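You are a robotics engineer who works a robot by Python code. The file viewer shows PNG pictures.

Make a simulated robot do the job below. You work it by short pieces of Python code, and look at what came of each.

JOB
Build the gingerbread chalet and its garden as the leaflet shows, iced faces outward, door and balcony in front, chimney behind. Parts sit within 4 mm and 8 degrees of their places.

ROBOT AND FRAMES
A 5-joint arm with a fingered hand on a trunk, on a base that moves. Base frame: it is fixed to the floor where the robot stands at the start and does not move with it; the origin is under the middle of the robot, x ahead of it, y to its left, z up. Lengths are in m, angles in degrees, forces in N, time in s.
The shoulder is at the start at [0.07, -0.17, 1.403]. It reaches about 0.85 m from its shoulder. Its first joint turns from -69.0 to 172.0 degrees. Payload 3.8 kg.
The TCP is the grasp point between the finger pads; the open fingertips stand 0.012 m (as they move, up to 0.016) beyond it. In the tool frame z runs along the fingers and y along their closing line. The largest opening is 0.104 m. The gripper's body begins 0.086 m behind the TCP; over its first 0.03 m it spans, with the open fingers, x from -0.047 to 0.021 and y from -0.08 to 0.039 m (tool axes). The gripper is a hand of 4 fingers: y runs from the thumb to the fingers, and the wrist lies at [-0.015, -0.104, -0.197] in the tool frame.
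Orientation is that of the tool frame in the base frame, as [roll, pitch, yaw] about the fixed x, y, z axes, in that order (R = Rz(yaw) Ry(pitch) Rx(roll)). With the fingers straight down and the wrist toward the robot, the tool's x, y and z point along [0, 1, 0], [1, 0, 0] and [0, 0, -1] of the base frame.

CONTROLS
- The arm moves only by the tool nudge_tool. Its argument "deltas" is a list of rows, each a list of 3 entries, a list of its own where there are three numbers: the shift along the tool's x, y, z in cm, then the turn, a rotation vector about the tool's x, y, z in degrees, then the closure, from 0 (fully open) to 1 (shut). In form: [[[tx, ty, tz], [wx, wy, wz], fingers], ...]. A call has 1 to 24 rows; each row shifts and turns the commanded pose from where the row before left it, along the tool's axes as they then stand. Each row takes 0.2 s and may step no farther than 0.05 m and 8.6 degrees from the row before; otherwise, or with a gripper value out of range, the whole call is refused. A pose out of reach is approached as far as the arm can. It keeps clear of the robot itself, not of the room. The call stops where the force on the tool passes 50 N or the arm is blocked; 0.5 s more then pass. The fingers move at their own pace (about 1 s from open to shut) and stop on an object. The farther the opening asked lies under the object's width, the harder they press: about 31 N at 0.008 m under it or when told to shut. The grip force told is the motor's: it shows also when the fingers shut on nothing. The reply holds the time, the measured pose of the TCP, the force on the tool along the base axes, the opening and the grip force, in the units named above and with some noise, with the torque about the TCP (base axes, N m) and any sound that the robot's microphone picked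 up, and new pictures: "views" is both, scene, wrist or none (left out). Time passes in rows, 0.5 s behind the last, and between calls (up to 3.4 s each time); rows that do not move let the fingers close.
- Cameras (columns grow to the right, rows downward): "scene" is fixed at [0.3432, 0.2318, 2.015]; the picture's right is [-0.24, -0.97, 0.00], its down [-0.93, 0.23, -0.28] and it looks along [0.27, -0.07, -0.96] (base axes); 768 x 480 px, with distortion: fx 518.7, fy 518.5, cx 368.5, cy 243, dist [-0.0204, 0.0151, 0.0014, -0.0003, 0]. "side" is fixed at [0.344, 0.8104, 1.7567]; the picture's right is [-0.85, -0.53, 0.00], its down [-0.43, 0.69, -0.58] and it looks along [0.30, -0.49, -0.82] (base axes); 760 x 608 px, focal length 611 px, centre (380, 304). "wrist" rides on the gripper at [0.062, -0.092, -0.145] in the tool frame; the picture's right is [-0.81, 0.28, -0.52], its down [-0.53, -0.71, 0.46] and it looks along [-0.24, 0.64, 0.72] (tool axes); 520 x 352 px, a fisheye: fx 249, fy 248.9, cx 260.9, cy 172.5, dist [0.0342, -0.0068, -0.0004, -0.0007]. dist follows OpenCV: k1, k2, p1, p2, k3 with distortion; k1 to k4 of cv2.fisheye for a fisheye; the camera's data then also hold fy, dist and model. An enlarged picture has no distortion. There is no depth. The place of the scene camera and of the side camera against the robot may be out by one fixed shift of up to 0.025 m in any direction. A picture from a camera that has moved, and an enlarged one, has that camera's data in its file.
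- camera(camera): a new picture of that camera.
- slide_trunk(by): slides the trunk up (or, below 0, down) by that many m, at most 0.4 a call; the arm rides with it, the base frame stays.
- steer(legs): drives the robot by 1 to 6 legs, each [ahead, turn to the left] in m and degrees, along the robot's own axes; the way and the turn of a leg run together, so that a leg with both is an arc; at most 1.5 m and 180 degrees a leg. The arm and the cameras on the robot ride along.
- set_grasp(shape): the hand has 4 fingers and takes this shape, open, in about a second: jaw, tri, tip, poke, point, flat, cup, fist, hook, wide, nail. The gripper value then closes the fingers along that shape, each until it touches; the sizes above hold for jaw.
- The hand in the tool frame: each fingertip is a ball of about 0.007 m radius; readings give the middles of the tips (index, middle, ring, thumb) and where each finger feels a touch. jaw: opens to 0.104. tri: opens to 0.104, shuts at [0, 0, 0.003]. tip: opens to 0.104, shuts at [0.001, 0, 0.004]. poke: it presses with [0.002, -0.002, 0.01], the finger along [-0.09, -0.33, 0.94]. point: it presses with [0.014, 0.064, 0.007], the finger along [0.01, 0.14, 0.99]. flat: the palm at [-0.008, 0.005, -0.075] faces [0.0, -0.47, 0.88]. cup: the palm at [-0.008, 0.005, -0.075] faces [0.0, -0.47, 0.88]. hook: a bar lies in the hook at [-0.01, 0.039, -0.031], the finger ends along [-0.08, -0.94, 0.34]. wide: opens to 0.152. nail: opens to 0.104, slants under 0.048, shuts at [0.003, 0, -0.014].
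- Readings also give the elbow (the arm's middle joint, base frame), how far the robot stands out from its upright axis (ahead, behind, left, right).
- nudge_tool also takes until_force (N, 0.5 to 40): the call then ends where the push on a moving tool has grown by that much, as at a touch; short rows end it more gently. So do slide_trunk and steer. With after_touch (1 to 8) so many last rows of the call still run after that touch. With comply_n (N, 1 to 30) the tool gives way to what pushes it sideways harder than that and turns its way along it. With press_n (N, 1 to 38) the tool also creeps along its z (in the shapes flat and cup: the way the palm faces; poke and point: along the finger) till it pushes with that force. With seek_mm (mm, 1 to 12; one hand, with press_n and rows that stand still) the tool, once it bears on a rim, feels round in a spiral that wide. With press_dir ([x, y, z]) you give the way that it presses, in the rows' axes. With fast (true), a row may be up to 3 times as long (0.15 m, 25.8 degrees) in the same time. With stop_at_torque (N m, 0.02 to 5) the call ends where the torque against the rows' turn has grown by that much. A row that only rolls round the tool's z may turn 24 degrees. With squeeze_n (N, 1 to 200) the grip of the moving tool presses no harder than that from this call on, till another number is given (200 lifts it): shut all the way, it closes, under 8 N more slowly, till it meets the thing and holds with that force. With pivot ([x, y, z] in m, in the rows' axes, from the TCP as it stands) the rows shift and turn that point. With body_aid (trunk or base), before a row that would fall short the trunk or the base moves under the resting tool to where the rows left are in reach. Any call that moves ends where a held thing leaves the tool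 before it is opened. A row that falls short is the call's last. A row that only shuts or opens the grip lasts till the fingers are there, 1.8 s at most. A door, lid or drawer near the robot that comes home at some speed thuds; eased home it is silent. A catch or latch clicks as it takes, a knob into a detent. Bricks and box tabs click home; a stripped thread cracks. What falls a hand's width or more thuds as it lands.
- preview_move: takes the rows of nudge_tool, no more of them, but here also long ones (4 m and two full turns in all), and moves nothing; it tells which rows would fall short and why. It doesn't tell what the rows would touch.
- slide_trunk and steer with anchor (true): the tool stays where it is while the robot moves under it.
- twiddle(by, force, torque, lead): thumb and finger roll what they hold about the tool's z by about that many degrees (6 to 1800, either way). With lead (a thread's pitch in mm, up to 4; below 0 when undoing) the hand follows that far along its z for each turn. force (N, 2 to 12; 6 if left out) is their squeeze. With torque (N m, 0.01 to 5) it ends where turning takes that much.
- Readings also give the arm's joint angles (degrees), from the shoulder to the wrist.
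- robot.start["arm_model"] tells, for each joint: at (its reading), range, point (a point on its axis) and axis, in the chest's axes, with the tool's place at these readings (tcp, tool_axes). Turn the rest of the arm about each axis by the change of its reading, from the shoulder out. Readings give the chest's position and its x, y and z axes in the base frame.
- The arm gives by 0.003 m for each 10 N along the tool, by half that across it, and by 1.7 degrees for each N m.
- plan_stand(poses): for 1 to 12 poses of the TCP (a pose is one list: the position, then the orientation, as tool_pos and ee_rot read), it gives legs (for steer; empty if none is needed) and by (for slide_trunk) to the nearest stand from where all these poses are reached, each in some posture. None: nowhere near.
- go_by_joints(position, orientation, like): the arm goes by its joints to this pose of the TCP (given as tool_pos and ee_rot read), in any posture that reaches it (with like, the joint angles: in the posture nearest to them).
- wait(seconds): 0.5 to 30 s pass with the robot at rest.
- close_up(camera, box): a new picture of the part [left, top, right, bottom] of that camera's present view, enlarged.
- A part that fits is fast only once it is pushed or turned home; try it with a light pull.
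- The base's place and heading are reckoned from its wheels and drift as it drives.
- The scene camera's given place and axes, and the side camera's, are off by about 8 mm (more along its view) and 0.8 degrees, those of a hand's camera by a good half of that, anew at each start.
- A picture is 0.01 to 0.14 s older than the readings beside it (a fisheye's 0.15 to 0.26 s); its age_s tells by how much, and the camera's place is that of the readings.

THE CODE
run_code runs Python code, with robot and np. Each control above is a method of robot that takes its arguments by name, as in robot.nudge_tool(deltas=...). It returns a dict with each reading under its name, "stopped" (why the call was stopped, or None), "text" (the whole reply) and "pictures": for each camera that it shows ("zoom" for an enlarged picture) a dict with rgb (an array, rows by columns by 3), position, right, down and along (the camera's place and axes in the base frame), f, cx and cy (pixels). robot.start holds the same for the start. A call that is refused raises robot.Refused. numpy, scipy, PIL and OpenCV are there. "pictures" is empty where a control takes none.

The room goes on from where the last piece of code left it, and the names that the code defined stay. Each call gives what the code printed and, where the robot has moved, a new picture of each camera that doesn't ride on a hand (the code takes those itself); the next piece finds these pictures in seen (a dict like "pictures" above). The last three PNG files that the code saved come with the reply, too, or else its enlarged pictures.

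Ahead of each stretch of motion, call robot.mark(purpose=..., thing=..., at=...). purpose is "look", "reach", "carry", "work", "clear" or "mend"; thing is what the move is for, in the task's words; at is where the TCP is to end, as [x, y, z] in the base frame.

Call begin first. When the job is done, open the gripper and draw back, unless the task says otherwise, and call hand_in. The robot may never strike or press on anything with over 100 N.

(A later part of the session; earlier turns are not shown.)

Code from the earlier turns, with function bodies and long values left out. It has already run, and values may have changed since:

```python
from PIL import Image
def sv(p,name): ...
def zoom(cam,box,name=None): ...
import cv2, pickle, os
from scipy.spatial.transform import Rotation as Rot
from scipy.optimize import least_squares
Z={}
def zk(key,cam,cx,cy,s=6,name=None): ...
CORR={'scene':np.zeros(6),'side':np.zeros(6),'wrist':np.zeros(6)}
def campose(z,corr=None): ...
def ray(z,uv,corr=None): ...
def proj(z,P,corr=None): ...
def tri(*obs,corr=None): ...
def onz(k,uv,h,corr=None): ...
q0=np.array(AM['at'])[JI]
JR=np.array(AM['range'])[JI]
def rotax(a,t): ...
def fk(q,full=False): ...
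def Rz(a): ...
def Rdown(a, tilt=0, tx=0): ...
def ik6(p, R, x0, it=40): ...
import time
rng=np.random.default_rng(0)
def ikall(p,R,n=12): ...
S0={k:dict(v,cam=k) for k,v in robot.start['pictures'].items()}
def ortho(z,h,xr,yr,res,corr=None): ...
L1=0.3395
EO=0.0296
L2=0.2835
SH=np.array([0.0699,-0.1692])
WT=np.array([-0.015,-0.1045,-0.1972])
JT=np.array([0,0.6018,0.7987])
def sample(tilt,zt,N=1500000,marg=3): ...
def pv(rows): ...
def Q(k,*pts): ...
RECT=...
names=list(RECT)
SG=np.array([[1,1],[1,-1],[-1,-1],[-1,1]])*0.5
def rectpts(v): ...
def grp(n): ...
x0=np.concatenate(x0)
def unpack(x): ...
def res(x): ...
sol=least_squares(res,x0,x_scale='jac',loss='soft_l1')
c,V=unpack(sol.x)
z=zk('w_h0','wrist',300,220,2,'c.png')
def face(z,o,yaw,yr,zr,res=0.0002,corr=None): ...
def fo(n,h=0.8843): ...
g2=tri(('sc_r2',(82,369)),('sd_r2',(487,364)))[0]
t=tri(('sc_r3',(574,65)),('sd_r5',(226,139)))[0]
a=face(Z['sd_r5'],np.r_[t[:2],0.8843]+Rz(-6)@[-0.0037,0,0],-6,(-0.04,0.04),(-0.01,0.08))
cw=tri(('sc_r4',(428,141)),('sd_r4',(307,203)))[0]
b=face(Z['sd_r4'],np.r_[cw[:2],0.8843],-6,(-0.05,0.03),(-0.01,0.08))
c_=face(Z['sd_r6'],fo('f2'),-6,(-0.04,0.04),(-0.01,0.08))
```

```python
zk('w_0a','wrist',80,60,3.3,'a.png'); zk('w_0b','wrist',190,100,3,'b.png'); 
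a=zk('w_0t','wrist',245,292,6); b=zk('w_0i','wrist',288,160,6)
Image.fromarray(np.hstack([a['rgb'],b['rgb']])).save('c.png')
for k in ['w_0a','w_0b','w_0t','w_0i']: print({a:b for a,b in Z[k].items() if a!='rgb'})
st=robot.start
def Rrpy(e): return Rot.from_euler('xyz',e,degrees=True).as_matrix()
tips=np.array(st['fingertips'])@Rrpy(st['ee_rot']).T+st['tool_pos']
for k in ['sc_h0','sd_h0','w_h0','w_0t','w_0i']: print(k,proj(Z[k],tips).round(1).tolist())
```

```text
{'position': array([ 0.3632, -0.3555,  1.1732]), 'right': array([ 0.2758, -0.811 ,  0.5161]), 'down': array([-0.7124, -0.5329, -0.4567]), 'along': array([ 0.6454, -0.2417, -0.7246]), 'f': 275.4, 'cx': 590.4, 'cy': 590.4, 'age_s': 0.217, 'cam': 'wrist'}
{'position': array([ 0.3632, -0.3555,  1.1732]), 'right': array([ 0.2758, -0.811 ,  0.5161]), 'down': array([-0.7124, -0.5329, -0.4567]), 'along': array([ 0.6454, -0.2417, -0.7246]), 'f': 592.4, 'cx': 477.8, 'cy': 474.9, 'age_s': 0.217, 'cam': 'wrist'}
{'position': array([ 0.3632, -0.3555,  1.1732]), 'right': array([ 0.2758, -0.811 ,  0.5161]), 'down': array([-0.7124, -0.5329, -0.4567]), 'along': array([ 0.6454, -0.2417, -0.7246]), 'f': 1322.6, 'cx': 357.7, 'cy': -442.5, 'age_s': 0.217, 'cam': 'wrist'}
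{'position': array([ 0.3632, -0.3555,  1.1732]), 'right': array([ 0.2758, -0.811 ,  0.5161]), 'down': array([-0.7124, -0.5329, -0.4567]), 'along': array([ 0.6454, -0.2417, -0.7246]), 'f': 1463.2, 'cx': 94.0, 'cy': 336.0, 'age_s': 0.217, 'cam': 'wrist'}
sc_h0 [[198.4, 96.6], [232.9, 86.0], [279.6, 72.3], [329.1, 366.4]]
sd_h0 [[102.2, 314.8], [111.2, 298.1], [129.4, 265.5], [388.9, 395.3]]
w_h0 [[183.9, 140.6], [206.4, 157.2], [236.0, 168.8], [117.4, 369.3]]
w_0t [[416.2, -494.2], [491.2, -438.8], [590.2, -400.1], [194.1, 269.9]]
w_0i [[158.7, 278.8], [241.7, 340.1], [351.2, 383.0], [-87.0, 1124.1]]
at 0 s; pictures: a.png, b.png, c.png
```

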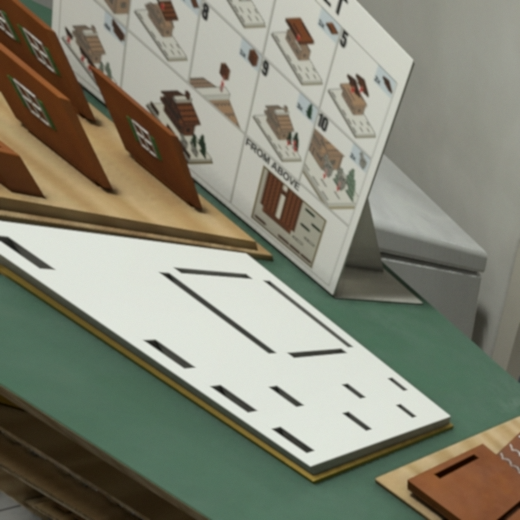

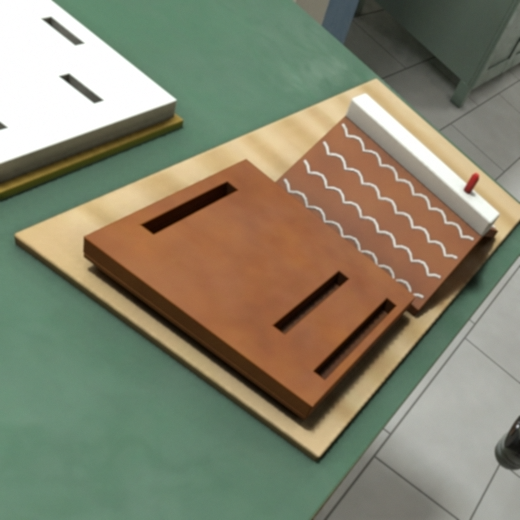

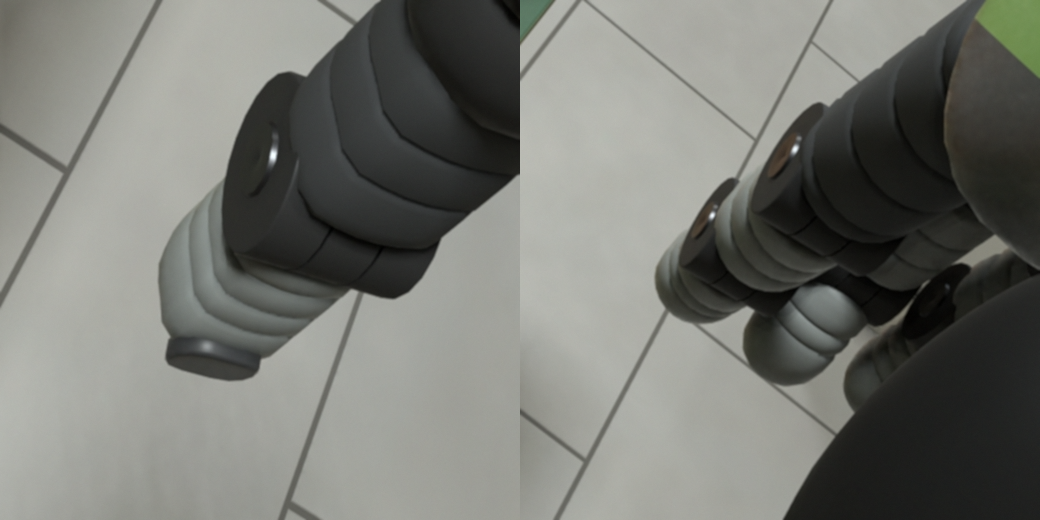

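```python
TIPOBS=[(0,'sc_h0',(205,68),3),(3,'sc_h0',(344,347),3),(0,'sd_h0',(93,277),2),(3,'sd_h0',(388,357),2),(3,'w_0t',(219,296),4),(0,'w_0i',(181,279),3),(1,'w_0i',(268,340),3)]
TIES=[[('sc_h0',(352,321)),('sd_h0',(390,316)),('w_0t',(258,163))],[('sc_h0',(257,72)),('sd_h0',(153,207)),('w_0i',(266,156))],[('sc_h0',(223,70)),('sd_h0',(116,256)),('w_0i',(186,219))]]
WOB=[('ceil',3,'w_0b',(83,240)),('ceil',0,'w_0b',(246,159)),('ceil',2,'w_0b',(310,408)),('plate',1,'w_0b',(177,100)),('plate',2,'w_0a',(312,467)),('plate',1,'w_0a',(452,423)),('plate',0,'w_0a',(248,254))]
for n,ps in [('c_s1',[(229,182),(239,188),(151,234),(141,226)]),('c_s2',[(340,271),(349,278),(282,333),(273,326)]),('c_s3',[(388,298),(397,305),(323,379),(313,371)])]:
    WOB+=[(n,i,'w_0b',p) for i,p in enumerate(ps)]
NX=len(sol.x)
def res2(x):
    c,V=unpack(x[:NX]); c['wrist']=x[NX:NX+6]; sh=x[NX+6:NX+9]; T=x[NX+9:].reshape(-1,3)
    r=res(x[:NX]); r[0:3]=(x[0:3]-sh)/0.005; r[6:9]=(x[6:9]-sh)/0.005
    r=[r,sh/0.012,c['wrist'][:3]/0.003,c['wrist'][3:]/0.005]
    for i,k,uv,s in TIPOBS: r.append((proj(Z[k],tips[i],c)[0]-uv)/s)
    for t,ob in zip(T,TIES):
        for k,uv in ob: r.append((proj(Z[k],t,c)[0]-uv)/1.5)
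    for n,i,k,uv in WOB: r.append((proj(Z[k],rectpts(V[n])[i],c)[0]-uv)/1.0)
    r.append([(V['s_left'][1]-V['s_right'][1]-0.133*np.cos(np.radians(4.3)))/0.001])
    return np.concatenate(r)
x1=np.r_[sol.x,np.zeros(9),np.concatenate([tri(*o[:2])[0] for o in TIES])]
sol2=least_squares(res2,x1,x_scale='jac',loss='soft_l1',max_nfev=40); c,V=unpack(sol2.x[:NX]); c['wrist']=sol2.x[NX:NX+6]; CORR.update(c); print(c,sol2.x[NX+6:NX+9]); print(sol2.fun[-75:].round(1))
for n in names:
    g=V['plate'] if not n.startswith('c_') else V['ceil']
    print(n,V[n],(Rz(g[3]).T@(V[n][:3]-g[:3]))*1000)
```

```text
{'scene': array([-0.0024, -0.011 , -0.0378, -0.0093, -0.0025, -0.0094]), 'side': array([-0.0036, -0.014 , -0.0149,  0.003 , -0.0004, -0.0006]), 'wrist': array([-0.0021,  0.0019,  0.0023,  0.0107, -0.004 ,  0.0044])} [-0.0028 -0.0116 -0.0188]
[ 0.8  2.1 -0.8  0.9  2.1 -0.6  1.  -1.6  1.1 -0.7  0.1 -0.3 -0.1 -3.6 -0.7  0.4 -1.7  0.7  0.2  0.  -0.9 -0.7 -0.1  0.1  0.4  0.4 -0.2  1.1  0.2 -0.2 -1.7
  1.1 -0.3 -1.4  0.2  0.2 -0.  -3.4  0.2 -0.2  1.5 -1.6  0.5  0.4 -2.2 -0.6 -1.2 -6.7 -1.1  0.4 -1.3 -0.4 -0.4  2.3  2.6  1.1 -0.4 -0.8 -0.4 -0.5  0.7  0.6
  2.5  1.8 -0.4 -0.3 -0.3 -0.4  0.2  0.2  1.7  1.   0.2  0.3 -2.1]
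plate [ 0.6833  0.0357  0.8713 -4.4868  0.2185  0.317 ] [0. 0. 0.]
s_back [ 0.7774  0.078   0.8713 -4.4868  0.0087  0.1209] [90.4673 49.5554  0.0001]
s_left [ 0.7319  0.1473  0.8713 -4.4868  0.0714  0.0088] [ 39.6568 115.0373  -0.0001]
s_right [ 0.7217  0.0167  0.8713 -4.4868  0.0716  0.0087] [ 39.756  -15.8891  -0.    ]
s_front [ 0.6763  0.086   0.8713 -4.4868  0.0087  0.121 ] [-10.9125  49.5994   0.0001]
s_tree1 [ 0.7668 -0.0554  0.8713 -4.4868  0.0089  0.0257] [ 90.3431 -84.2442  -0.    ]
s_tree2 [ 0.7277 -0.097   0.8713 -4.4868  0.0088  0.0258] [  54.6527 -128.8337    0.0001]
s_tree3 [ 0.6988 -0.047   0.8713 -4.4868  0.0086  0.0255] [ 21.8829 -81.2537   0.0001]
s_cow2 [ 0.6558 -0.0864  0.8713 -4.4868  0.0089  0.0318] [ -17.9    -123.8455    0.0001]
s_cow1 [ 0.6263 -0.0314  0.8713 -4.4868  0.0087  0.0317] [-51.6312 -71.3377  -0.0002]
s_f1 [ 0.5988  0.1634  0.8713 -4.4868  0.0088  0.0377] [-94.2774 120.7054  -0.0001]
s_f2 [ 0.5892  0.0409  0.8713 -4.4868  0.0086  0.0378] [-94.1914  -2.1625  -0.0001]
s_f3 [ 0.5844 -0.0202  0.8713 -4.4868  0.0086  0.0376] [-94.2878 -63.4358   0.0002]
s_f4 [ 0.5796 -0.0814  0.8713 -4.4868  0.0086  0.0374] [ -94.2502 -124.8226    0.0003]
wfront [ 0.8609  0.6222  0.9324 -6.2819  0.0069  0.1389] [131.1562 598.6333  61.0611]
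wback [ 0.8431  0.4591  0.9324 -6.2204  0.0072  0.1386] [126.1425 434.6129  61.0982]
sideA [ 0.8257  0.3009  0.9323 -6.1767  0.0073  0.0891] [121.1499 275.5999  61.0176]
sideB [ 0.7466  0.3094  0.9324 -6.2012  0.0071  0.0891] [ 41.6418 277.8384  61.1303]
rail [ 0.5834  0.3221  0.8921 -6.2071  0.007   0.1192] [-122.013   277.7171   20.8183]
f1 [ 0.6236  0.6926  0.8945 -5.9017  0.007   0.0556] [-110.9326  650.1945   23.1347]
f2 [ 0.6154  0.6153  0.8943 -6.0789  0.0072  0.0557] [-113.0687  572.5549   23.0189]
f3 [ 0.6068  0.5382  0.8944 -6.2646  0.0073  0.0558] [-115.5545  494.9926   23.0821]
f4 [ 0.5984  0.4613  0.8945 -6.0625  0.0073  0.0555] [-117.9972  417.6705   23.2049]
chim [ 0.6657  0.2524  0.8968 -6.0746  0.0196  0.02  ] [-34.4791 214.6899  25.4642]
ceil [ 0.6749 -0.2666  0.8831 -5.5775  0.1467  0.1521] [  15.2148 -302.0368   11.76  ]
c_s1 [ 0.6811 -0.204   0.8831 -5.5775  0.0811  0.0088] [ 0.0832 62.9263 -0.0001]
c_s2 [ 0.6721 -0.2965  0.8831 -5.5775  0.0813  0.0088] [  0.1655 -30.0231   0.0001]
c_s3 [ 0.6687 -0.3329  0.8831 -5.5775  0.1012  0.0086] [  0.2865 -66.581    0.0004]
at 0 s; pictures: none, as the robot has not moved
```

```python
sc,sd=S0['scene'],S0['side']
def undist(z,uv):
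    if z.get('model')=='radial':
        K=np.array([[z['f'],0,z['cx']],[0,z['fy'],z['cy']],[0,0,1]]); n=cv2.undistortPoints(np.array([[uv]],float),K,z['dist'])[0,0]; return n*z['f']+[z['cx'],z['cy']]
    return uv
def t2(a,b): return tri((sc,undist(sc,a)),(sd,b))
print('table FR',t2((604,285),(618,149)),'BR',t2((541,59),(403,53)),'BL',t2((95,110),(1,354)),'FL',t2((92,354),(250,599)))
print('leaf TL',t2((118,59),(38,207)),'TR',t2((331,35),(249,70)),'BR',t2((344,159),(325,215)),'BL',t2((167,181),(163,356)))
print('counter',t2((100,95),(60,215))[0])
print('ridge', tri(('sc_roof',(228,154)),('sd_roof',(276,294))), tri(('sc_roof',(235,202)),('sd_roof',(323,313))), tri(('sc_roof',(586,119)),('sd_roof',(499,114))), tri(('sc_roof',(596,166)),('sd_roof',(543,135))))
print('ridge bottom', tri(('sc_roof',(229,220)),('sd_roof',(321,347))))
print('peg tip',tri(('sc_roof',(527,129)),('sd_roof',(478,125))),'peg foot',tri(('sc_roof',(512,149)),('sd_roof',(475,159))))
print('eaves',tri(('sc_roof',(159,54)),('sd_roof',(105,334))),tri(('sc_roof',(495,22)),('sd_roof',(322,165))),tri(('sc_roof',(236,447)),('sd_roof',(484,527))),tri(('sc_roof',(233,456)),('sd_roof',(483,541))))
print('ceil lower',tri(('sc_ceil',(229,444)),('sd_ceil',(456,503))),'board',tri(('sc_ceil',(665,410)),('sd_ceil',(703,281))))
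print('gold',tri(('sc_plate3',(54,406)),('sd_plate3',(251,547))),tri(('sc_plate3',(45,423)),('sd_plate3',(255,567))))
z=zk('sd_slot','side',422,238,12,'a.png'); z=zk('sc_slot','scene',440,240,14,'b.png');z=zk('sd_w','side',318,300,12,'c.png')
```

```text
table FR (array([ 0.4454, -0.3551,  0.854 ]), np.float64(0.0015737261310639439)) BR (array([ 1.0252, -0.4139,  0.8608]), np.float64(0.004296832207955008)) BL (array([1.1439, 0.6884, 0.8726]), np.float64(0.0005080454318566515)) FL (array([0.5691, 0.7622, 0.8469]), np.float64(0.001123601899903112))
leaf TL (array([1.0705, 0.5319, 1.1171]), np.float64(0.0011866171509094582)) TR (array([1.026 , 0.1172, 1.1137]), np.float64(5.635363191422201e-05)) BR (array([0.881 , 0.1344, 0.8505]), np.float64(0.0017684600464155983)) BL (array([0.9217, 0.5479, 0.8611]), np.float64(0.0011324554353509598))
counter [0.9589 0.552  1.1765]
ridge (array([ 0.8664, -0.2313,  0.9204]), np.float64(1.9184255837806447e-05)) (array([ 0.8441, -0.2258,  0.9242]), np.float64(4.996648609309811e-05)) (array([ 0.8467, -0.3705,  0.9229]), np.float64(0.0002929288250587598)) (array([ 0.8262, -0.3671,  0.9229]), np.float64(0.00018496763476958094))
ridge bottom (array([ 0.8449, -0.2278,  0.9081]), np.float64(5.2282278432799845e-05))
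peg tip (array([ 0.8407, -0.3385,  0.9381]), np.float64(0.0003017707610752786)) peg foot (array([ 0.8398, -0.3368,  0.9252]), np.float64(0.0001030522920500588))
eaves (array([ 0.9439, -0.2408,  0.8677]), np.float64(0.00028993517434767183)) (array([ 0.9253, -0.3806,  0.8677]), np.float64(0.0005627399509536475)) (array([ 0.7673, -0.2159,  0.8676]), np.float64(0.000551629546283267)) (array([ 0.7667, -0.2161,  0.8612]), np.float64(0.00020926965982259998))
ceil lower (array([ 0.6088, -0.1839,  0.8684]), np.float64(0.00015894761802032277)) board (array([ 0.5835, -0.3544,  0.8587]), np.float64(0.00030972365032234364))
gold (array([0.5872, 0.2022, 0.8579]), np.float64(0.0006382369379018491)) (array([0.5826, 0.2069, 0.8561]), np.float64(0.0001654664602196658))
at 0 s; pictures: a.png, b.png, c.png
```

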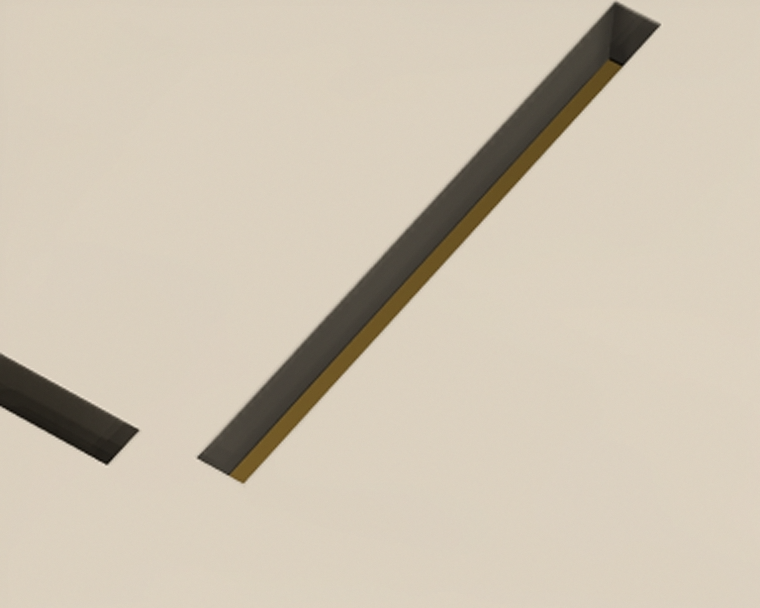

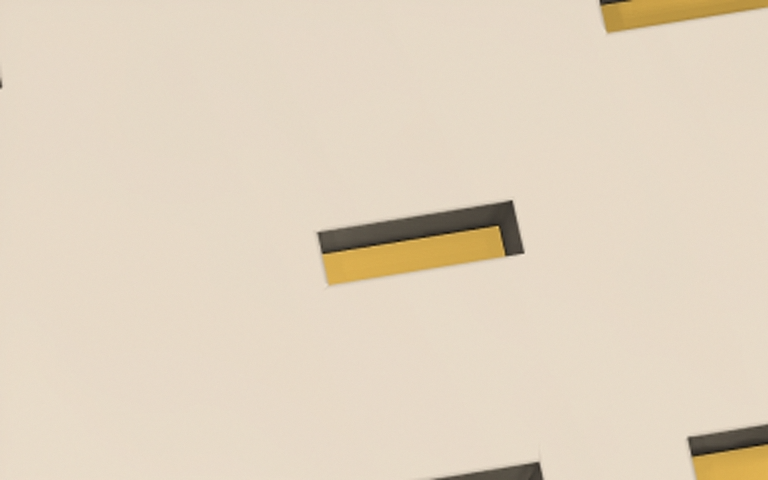

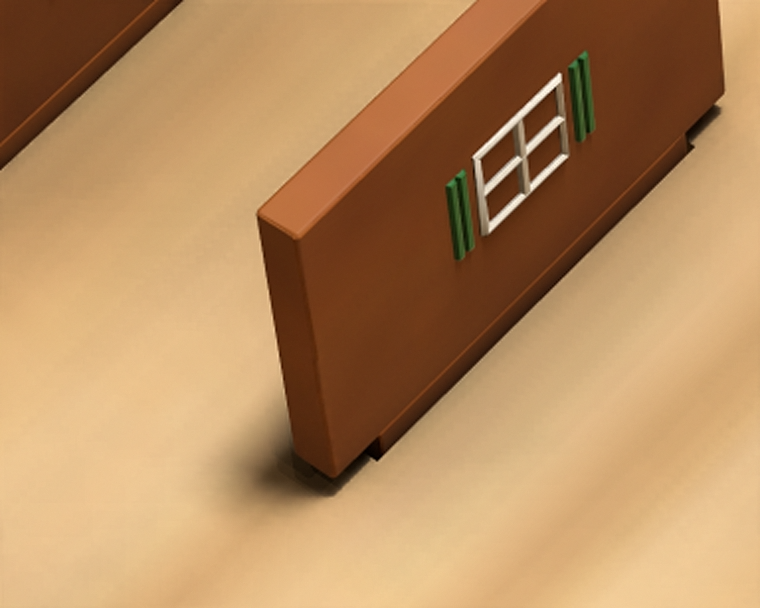

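```python
TE0=np.array([0.4454,-0.3551]); TN=Rz(-6.1)[:2,0]; TL=Rz(-6.1)[:2,1]
def tabledist(c):
    c=np.asarray(c); d=(c-TE0)@TN; l=(c-TE0)@TL
    return np.hypot(np.maximum(np.maximum(-d,d-0.59),0),np.maximum(np.maximum(-l,l-1.122),0))
def armW(t1,t2,t4):
    d=np.stack([np.cos(t2)*np.sin(t1),-np.sin(t2),-np.cos(t2)*np.cos(t1)],-1); f=np.stack([np.cos(t1),0*t1,np.sin(t1)],-1)
    a=L1+L2*np.cos(t4)+EO*np.sin(t4); b=EO+L2*np.sin(t4)-EO*np.cos(t4)
    return d*a[...,None]+f*b[...,None],d,f
def vik(P,al,tilt,seed,it=14):
    # P: Nx2 TCP in robot frame, al: heading of tool y (deg). returns q (deg), Hrel (chest height - tcp z), ok
    R0=Rdown(0,tilt); j0=R0@JT; w0=R0@WT; c,s=np.cos(np.radians(al)),np.sin(np.radians(al))
    rot=lambda v: np.stack([c*v[0]-s*v[1],s*v[0]+c*v[1],0*c+v[2]],-1)
    j=rot(j0); Wt=P+rot(w0)[:,:2]-SH
    x=np.radians(np.broadcast_to(seed,(len(P),3)).copy())
    def F(x):
        W,d,f=armW(*x.T); return np.c_[W[:,:2]-Wt,0.4*np.sum(np.cross(d,f)*j,1)]
    for k in range(it):
        f0=F(x); J=np.stack([(F(x+1e-5*np.eye(3)[i])-f0)/1e-5 for i in range(3)],-1)
        dx=-np.linalg.solve(J.transpose(0,2,1)@J+1e-7*np.eye(3),(J.transpose(0,2,1)@f0[...,None]))[...,0]
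        x+=dx*np.minimum(1,0.35/(np.abs(dx).max(1)+1e-12))[:,None]; x[:,2]=np.clip(x[:,2],0.11,2.6)
    W,d,f=armW(*x.T); n=np.cross(d,f); X=rot(R0[:,0])
    t6=(np.arctan2(np.sum(j*f,1),np.sum(j*d,1))-x[:,2]+np.pi)%(2*np.pi)-np.pi
    t7=np.arctan2(np.sum(np.cross(-n,X)*j,1),np.sum(-n*X,1))
    q=np.degrees(np.c_[x,t6,t7]); ok=(np.abs(F(x)).max(1)<1e-5)&np.all((q>JR[:,0])&(q<JR[:,1]),1)
    return q,w0[2]-W[:,2],ok
def evalstates(S,p,a,tilt,lift=0.09,seeds=((-45,115,85),(-45,80,60))):
    # S: Nx3 stands ; returns q,H,cost (inf where not ok)
    h=np.radians(S[:,2]); dd=p[:2]-S[:,:2]; P=np.c_[np.cos(h)*dd[:,0]+np.sin(h)*dd[:,1],-np.sin(h)*dd[:,0]+np.cos(h)*dd[:,1]]; al=a-S[:,2]
    N=len(S); Qo=np.zeros((N,5)); Ho=np.zeros(N); C=np.full(N,np.inf); G=np.zeros(N)
    be=np.degrees(np.arctan2(P[:,1],P[:,0])); r=np.hypot(*P.T)
    pre=(r>0.36)&(r<0.92)&(be<-10)&(be>-115)
    for sd_ in seeds:
        ii=np.where(pre&~np.isfinite(C))[0]
        if not len(ii): break
        q,Hr,ok=vik(P[ii],al[ii],tilt,np.array(sd_,float)); H=Hr+p[2]
        ok&=(H<1.485-lift)&(H>1.02)&(q[:,0]<25)
        ii,q,Hr,H=ii[ok],q[ok],Hr[ok],H[ok]
        if not len(ii): continue
        ok=np.ones(len(ii),bool); dH=[]
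        for dp,da in [((0.015,0),0),((-0.015,0),0),((0,0.015),0),((0,-0.015),0),((0,0),2.5),((0,0),-2.5)]:
            q2,H2,o2=vik(P[ii]+dp,al[ii]+da,tilt,q[:,:3],5); ok&=o2; dH.append(H2-Hr)
        g=np.hypot(dH[0]-dH[1],dH[2]-dH[3])/0.03; ga=np.abs(dH[4]-dH[5])/5
        m=np.minimum(q-JR[:,0],JR[:,1]-q).min(1)
        cost=1.5*g**2+(ga/0.004)**2+np.maximum(0,12-m)**2*0.04+np.maximum(0,0.40-tabledist(S[ii,:2]))*25
        ii2=ii[ok]; Qo[ii2]=q[ok]; Ho[ii2]=H[ok]; C[ii2]=cost[ok]; G[ii2]=g[ok]
    return Qo,Ho,C,G
D_,L_,H_=np.meshgrid(np.arange(-0.60,-0.329,0.03),np.arange(-0.3,1.55,0.03),np.arange(-100,141,4.),indexing='ij')
SS=np.c_[TE0+D_.reshape(-1,1)*TN+L_.reshape(-1,1)*TL,H_.ravel()]; print(len(SS))
zP=0.8713; yP=-4.49
def sl(n,dz): return np.r_[V[n][:2],zP+dz]
hc=(V['s_back'][:2]+V['s_front'][:2])/2
def hp(dx,dz): return np.r_[hc+Rz(yP)[:2,0]*dx,zP+dz]
t=time.time()
for nm,p,a in [('wback place',sl('s_back',0.048),yP+180),('wback pick',sl('wback',0.048),174),('sideB pick',sl('sideB',0.048),174),('left -94',sl('s_left',0.048),yP-90),('left 86',sl('s_left',0.048),yP+90),('wfront',sl('wfront',0.048),-6),('roof',np.array([0.846,-0.3,0.917]),-7.6),('ceil',np.r_[V['ceil'][:2],0.87],174.4)]:
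    for tilt in [-40,-25,-12,0,12,25]:
        q,H,C,G=evalstates(SS[::2],p,a,tilt); i=np.argmin(C)
        print(nm,tilt,np.isfinite(C).sum(),*( (SS[::2][i].round(2),q[i].round(0),H[i].round(2),C[i].round(1),G[i].round(2),tabledist(SS[::2][i,:2]).round(2)) if np.isfinite(C[i]) else ()))
print(time.time()-t)
```

```text
37820
wback place -40 124 [ 0.15 -0.05 72.  ] [-57.  93.  57.  78. -10.] 1.27 5.1 1.28 0.33
wback place -25 59 [ 0.14 -0.08 68.  ] [-60. 110.  59.  77.   6.] 1.24 7.3 1.64 0.33
wback place -12 9 [ 0.15 -0.05 56.  ] [-60. 131.  59.  84.  18.] 1.17 16.1 2.94 0.33
wback place 0 0
wback place 12 0
wback place 25 0
wback pick -40 78 [ 0.19  0.37 72.  ] [-57.  91.  49.  85. -11.] 1.26 6.3 1.49 0.33
wback pick -25 37 [ 0.19  0.34 68.  ] [-61. 107.  52.  82.   4.] 1.24 8.9 1.77 0.33
wback pick -12 4 [ 0.19  0.37 56.  ] [-64. 128.  52.  88.  15.] 1.18 16.2 2.67 0.33
wback pick 0 0
wback pick 12 0
wback pick 25 0
sideB pick -40 314 [ 0.14  0.13 80.  ] [-56.  85.  58.  72. -10.] 1.31 3.4 1.04 0.36
sideB pick -25 166 [ 0.16  0.1  68.  ] [-56. 113.  74.  63.  11.] 1.25 5.0 1.41 0.33
sideB pick -12 47 [ 0.16  0.1  68.  ] [-61. 121.  69.  68.  21.] 1.25 7.4 1.51 0.33
sideB pick 0 0
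sideB pick 12 0
sideB pick 25 0
left -94 -40 0
left -94 -25 0
left -94 -12 3 [ 0.23  0.69 12.  ] [ 25.  43.  47. -85.  79.] 1.39 10.2 2.28 0.33
left -94 0 4 [ 0.12  0.58 20.  ] [ 24.  41.  54. -87.  94.] 1.39 9.3 2.38 0.42
left -94 12 14 [ 0.08  0.47 28.  ] [ 14.  40.  69. -91. 114.] 1.39 6.3 1.94 0.45
left -94 25 58 [ 0.11  0.44 32.  ] [ -4.  43.  87. -89. 136.] 1.39 2.6 1.25 0.42
left 86 -40 1144 [ 0.05 -0.1  64.  ] [-47. 118. 104. -31.  76.] 1.22 0.6 0.49 0.42
left 86 -25 1264 [ 0.05 -0.13 76.  ] [-51. 101.  87. -11.  78.] 1.3 1.0 0.81 0.42
left 86 -12 1128 [ 0.08  0.17 60.  ] [-53.  82.  77.  19.  55.] 1.39 1.0 0.79 0.42
left 86 0 881 [ 0.1   0.04 68.  ] [-54.  89.  78.  23.  75.] 1.37 1.3 0.81 0.39
left 86 12 636 [ 0.1   0.04 68.  ] [-55.  93.  69.  40.  86.] 1.33 2.0 0.97 0.39
left 86 25 429 [ 0.12  0.01 80.  ] [-56.  81.  57.  57.  91.] 1.34 3.1 1.0 0.36
wfront -40 197 [ 0.26  1.02 32.  ] [-19.  56.  83. -63.  45.] 1.39 0.4 0.51 0.4
wfront -25 30 [ 0.15  0.55 64.  ] [  8.  44.  72. -85.  53.] 1.38 4.4 1.55 0.39
wfront -12 31 [ 0.27  1.11 36.  ] [-61.  80.  64.  -6. 110.] 1.39 3.1 0.93 0.46
wfront 0 208 [ 0.26  1.02 32.  ] [-58.  86.  76.  -8. 118.] 1.38 1.5 0.76 0.4
wfront 12 484 [ 0.19  0.91 32.  ] [-56. 100.  80.  -4. 138.] 1.32 1.1 0.76 0.4
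wfront 25 576 [ 0.12  0.58 60.  ] [-54.  94.  85. -19. 160.] 1.33 0.8 0.73 0.42
roof -40 120 [ 0.08 -0.1  56.  ] [  5.  52.  50. -64.  41.] 1.39 2.4 1.09 0.39
roof -25 11 [ 0.03 -0.25 60.  ] [ 25.  48.  35. -57.  39.] 1.39 5.4 1.67 0.42
roof -12 5 [ 0.16  0.1  76.  ] [-59.  52.  20.  18. 120.] 1.39 8.1 1.88 0.33
roof 0 62 [ 0.16  0.1  52.  ] [-58.  73.  46.  11. 123.] 1.38 4.9 1.28 0.33
roof 12 269 [ 0.08 -0.1  64.  ] [-56.  74.  50.   7. 140.] 1.38 2.7 1.23 0.39
roof 25 359 [ 0.07 -0.22 48.  ] [-54. 103.  75.  -4. 161.] 1.27 1.7 0.9 0.39
ceil -40 314 [ 0.09 -0.53 88.  ] [-54.  81.  61.  64.  -7.] 1.29 2.0 0.92 0.39
ceil -25 171 [ 0.09 -0.56 84.  ] [-58. 100.  64.  64.  12.] 1.24 3.1 1.2 0.41
ceil -12 48 [ 0.09 -0.53 72.  ] [-59. 121.  67.  70.  26.] 1.18 5.7 1.74 0.39
ceil 0 4 [ 0.09 -0.56 76.  ] [-64. 126.  55.  82.  36.] 1.15 11.5 2.25 0.41
ceil 12 0
ceil 25 0
11.731107711791992
at 0 s; pictures: none, as the robot has not moved
```

```python
def wrap(a): return (np.asarray(a)+180)%360-180
D_,L_,H_=np.meshgrid(np.arange(-0.57,0.31,0.03),np.arange(-0.66,1.6,0.03),np.arange(-60,161,4.),indexing='ij')
SS=np.c_[TE0+D_.reshape(-1,1)*TN+L_.reshape(-1,1)*TL,H_.ravel()]; td=tabledist(SS[:,:2]); SS=SS[(td>0.345)&(td<0.58)]; print(len(SS))
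def arcpath(s,ahead,turn,u):
    h=np.radians(s[...,2]); t=np.radians(turn)*u; ch=ahead*u*np.sinc(t/2/np.pi)
    return np.stack([s[...,0]+ch*np.cos(h+t/2),s[...,1]+ch*np.sin(h+t/2),s[...,2]+turn*u],-1)
def legcost(a,t): return np.where((np.abs(a)<0.004)&(np.abs(t)<2.1),0,1.2+np.hypot(np.abs(a)/0.25,np.abs(t)/40))
def trans(A,B,legs=False):
    A=A[:,None,:];B=B[None,:,:]; d=B[...,:2]-A[...,:2]; L=np.hypot(d[...,0],d[...,1]); ch=np.degrees(np.arctan2(d[...,1],d[...,0]))
    hA=A[...,2]+0*L;hB=B[...,2]+0*L; hm=(hA+hB)/2
    ch=np.where(L<0.004,hm,ch); back=np.abs(wrap(ch-hm))>90; ch=hm+wrap(ch+180*back-hm); Ls=np.where(back,-L,L)
    opts=[]
    for h1,h2 in [(ch,ch),(hA,2*ch-hA),(2*ch-hB,hB)]:
        t=h2-h1; ah=Ls/np.sinc(np.radians(np.clip(t,-170,170))/2/np.pi)
        c=legcost(0,h1-hA)+legcost(ah,t)+legcost(0,hB-h2)
        s=np.stack([A[...,0]+0*L,A[...,1]+0*L,h1],-1)
        for u in (0.33,0.67): c=c+np.where(tabledist(arcpath(s,ah,t,u)[...,:2])<0.342,50,0)
        c=c+np.where(np.abs(t)>150,50,0)
        opts.append((c,h1-hA,ah,t,hB-h2))
    Cs=np.array([o[0] for o in opts])
    if legs:
        o=opts[int(Cs[:,0,0].argmin())]; return [[float(np.round(a,4)),float(np.round(t,2))] for a,t in [(0,o[1][0,0]),(o[2][0,0],o[3][0,0]),(0,o[4][0,0])] if abs(a)>0.004 or abs(t)>2.1]
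    return Cs.min(0)
def states(p,a,tilt,lift=0.08,S=None,nmax=700):
    S=SS if S is None else S
    q,H,C,G=evalstates(S,np.asarray(p,float),a,tilt,lift,seeds=((-45,115,85),(-45,80,60),(-15,50,80)))
    ii=np.where(np.isfinite(C))[0]
    if len(ii)>nmax:
        ii=ii[C[ii]<C.min()+4]
        if len(ii)>nmax: ii=rng.choice(ii,nmax,replace=False)
    return dict(S=S[ii],q=q[ii],H=H[ii],C=C[ii],G=G[ii],p=p,a=a,tilt=tilt)
def tcost(A,B): return trans(A['S'],B['S'])+np.abs(A['q'][:,None]-B['q'][None]).max(-1)/40+np.abs((A['H']-A['p'][2])[:,None]-(B['H']-B['p'][2])[None])*6
def dp(seq,show=True):
    val=seq[-1]['C'].copy(); nxt=[]
    for A,B in zip(seq[-2::-1],seq[:0:-1]):
        M=tcost(A,B)+val[None]; nxt.append(M.argmin(1)); val=M.min(1)+A['C']
    i=int(val.argmin()); tot=val[i]; idx=[i]
    for n in nxt[::-1]: idx.append(int(n[idx[-1]]))
    if show:
        print('total %.1f'%tot)
        for k,(A,i) in enumerate(zip(seq,idx)):
            print('  ',A['S'][i].round(3),'q',A['q'][i].round(0),'H %.2f C %.1f G %.2f d %.2f'%(A['H'][i],A['C'][i],A['G'][i],tabledist(A['S'][i,:2])),'a',A['a'],'t',A['tilt'], trans(seq[k-1]['S'][idx[k-1]][None],A['S'][i][None],True) if k else '')
    return tot,idx
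cur=dict(S=np.array([[0,0,0.]]),q=q0[None],H=np.array([1.403]),C=np.zeros(1),G=np.zeros(1),p=np.array([0,0,1.028]),a=0,tilt=0)
t=time.time()
ST={}
for tl in (0,10): ST['wf',tl]=[states(sl('wfront',0.046),-6.2,tl),states(sl('s_front',0.046),yP,tl)]
for tl in (-35,): ST['wb',tl]=[states(sl('wback',0.04),-6.2,tl,0.06),states(sl('s_back',0.04),yP+180,tl)]
for tl in (0,): ST['sAr',tl]=[states(sl('sideA',0.046),-6.2,tl),states(sl('s_right',0.046),yP+90,tl)]
for tl in (22,): ST['sBl',tl]=[states(sl('sideB',0.043),-6.2,tl),states(sl('s_left',0.043),yP-90,tl)]
for tl in (-22,): ST['sBl',tl]=[states(sl('sideB',0.043),173.8,tl),states(sl('s_left',0.043),yP+90,tl)]
for k,v in ST.items(): print(k,[len(s['S']) for s in v])
print(time.time()-t)
dp([cur]+ST['wf',0]+ST['wb',-35]+ST['sAr',0]+ST['sBl',22])
dp([cur]+ST['wb',-35]+ST['wf',0]+ST['sBl',-22]+ST['sAr',0])
dp([cur]+ST['wf',10]+ST['wb',-35]+ST['sBl',-22]+ST['sAr',0])
print(time.time()-t)
```

```text
44408
('wf', 0) [700, 605]
('wf', 10) [700, 700]
('wb', -35) [700, 196]
('sAr', 0) [396, 700]
('sBl', 22) [700, 216]
('sBl', -22) [167, 700]
9.514327049255371
total 78.9
   [0. 0. 0.] q [-53. 114. 107. -17. 114.] H 1.40 C 0.0 G 0.00 d 0.48 a 0 t 0 
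   [ 0.228  0.996 40.   ] q [-58.  82.  70.  -6. 120.] H 1.39 C 1.8 G 0.85 d 0.41 a -6.2 t 0 [[0.0, 114.24], [1.0965, -74.24]]
   [ 0.051  0.471 40.   ] q [-56.  78.  68.  -3. 115.] H 1.40 C 1.5 G 0.92 d 0.48 a -4.49 t 0 [[-0.5818, 62.74], [0.0, -62.74]]
   [ 0.12   0.555 60.   ] q [ -2.  48.  63. -72.  51.] H 1.42 C 1.3 G 0.90 d 0.42 a -6.2 t -35 [[0.1087, 19.58]]
   [ 0.126  0.041 64.   ] q [-62. 100.  50.  87. -11.] H 1.24 C 7.7 G 1.62 d 0.36 a 175.51 t -35 [[-0.5388, 61.22], [0.0, -57.22]]
   [ 0.126  0.041 68.   ] q [ 20.  36.  64. -71.  66.] H 1.40 C 8.5 G 1.78 d 0.36 a -6.2 t 0 []
   [ 0.08  -0.105 76.   ] q [-54.  80.  70.  25.  73.] H 1.39 C 1.3 G 0.80 d 0.39 a 85.51 t 0 [[-0.1531, 6.82]]
   [ 0.098  0.346 44.   ] q [-54. 104. 106. -32. 156.] H 1.30 C 0.4 G 0.53 d 0.42 a -6.2 t 22 [[0.4542, 23.43], [0.0, -55.43]]
   [ 0.098  0.346 40.   ] q [ -2.  41.  85. -96. 139.] H 1.40 C 3.0 G 1.40 d 0.42 a -94.49 t 22 []
total 87.5
   [0. 0. 0.] q [-53. 114. 107. -17. 114.] H 1.40 C 0.0 G 0.00 d 0.48 a 0 t 0 
   [ 0.148  0.25  88.   ] q [ 13.  47.  40. -79.  60.] H 1.42 C 4.3 G 1.42 d 0.36 a -6.2 t -35 [[0.0, 30.73], [0.3029, 57.27]]
   [ 0.116 -0.048 80.   ] q [-60.  88.  41.  89.  -8.] H 1.26 C 7.8 G 1.72 d 0.36 a 175.51 t -35 [[-0.3002, -7.8]]
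   [ 0.228  0.996 40.   ] q [-58.  82.  70.  -6. 120.] H 1.39 C 1.8 G 0.85 d 0.41 a -6.2 t 0 [[1.0508, 7.8], [0.0, -47.8]]
   [ 0.114  0.495 28.   ] q [-56.  84.  81. -10. 111.] H 1.39 C 1.0 G 0.77 d 0.42 a -4.49 t 0 [[-0.5514, 74.38], [0.0, -86.38]]
   [ 0.135  0.131 68.   ] q [-60. 112.  66.  70.  10.] H 1.25 C 5.5 G 1.43 d 0.36 a 173.8 t -22 [[0.0, 90.72], [-0.3772, -50.72]]
   [ 0.099  0.074 60.   ] q [-48.  85.  97.  -8.  52.] H 1.36 C 1.5 G 0.91 d 0.39 a 85.51 t -22 [[0.0, -13.33], [-0.0671, 5.33]]
   [ 0.099  0.074 64.   ] q [ 23.  35.  59. -67.  61.] H 1.40 C 8.9 G 1.84 d 0.39 a -6.2 t 0 []
   [ 0.099  0.074 60.   ] q [-58.  83.  71.  34.  62.] H 1.39 C 1.8 G 0.74 d 0.39 a 85.51 t 0 []
total 74.5
   [0. 0. 0.] q [-53. 114. 107. -17. 114.] H 1.40 C 0.0 G 0.00 d 0.48 a 0 t 0 
   [ 0.172  0.76  56.   ] q [-58.  82.  81. -19. 139.] H 1.40 C 2.0 G 0.79 d 0.39 a -6.2 t 10 [[0.0, 98.45], [0.7976, -42.45]]
   [ 0.002  0.296 48.   ] q [-55.  82.  79. -12. 131.] H 1.39 C 1.1 G 0.83 d 0.51 a -4.49 t 10 [[-0.4996, 27.73], [0.0, -35.73]]
   [ 0.111  0.465 68.   ] q [  3.  48.  57. -75.  53.] H 1.42 C 1.8 G 1.06 d 0.42 a -6.2 t -35 [[0.2021, 18.67]]
   [ 0.126  0.041 64.   ] q [-62. 100.  50.  87. -11.] H 1.24 C 7.7 G 1.62 d 0.36 a 175.51 t -35 [[-0.437, 48.06], [0.0, -52.06]]
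   [ 0.126  0.041 80.   ] q [-58. 105.  56.  74.  15.] H 1.24 C 6.2 G 1.66 d 0.36 a 173.8 t -22 [[0.0, 16.0]]
   [ 0.126  0.041 64.   ] q [-47.  80. 101. -14.  50.] H 1.37 C 2.4 G 0.98 d 0.36 a 85.51 t -22 [[0.0, -16.0]]
   [ 0.126  0.041 68.   ] q [ 20.  36.  64. -71.  66.] H 1.40 C 8.5 G 1.78 d 0.36 a -6.2 t 0 []
   [ 0.083 -0.075 68.   ] q [-55.  88.  76.  24.  74.] H 1.37 C 1.3 G 0.81 d 0.39 a 85.51 t 0 [[-0.1237, 0.0]]
16.33263349533081
at 0 s; pictures: none, as the robot has not moved
```

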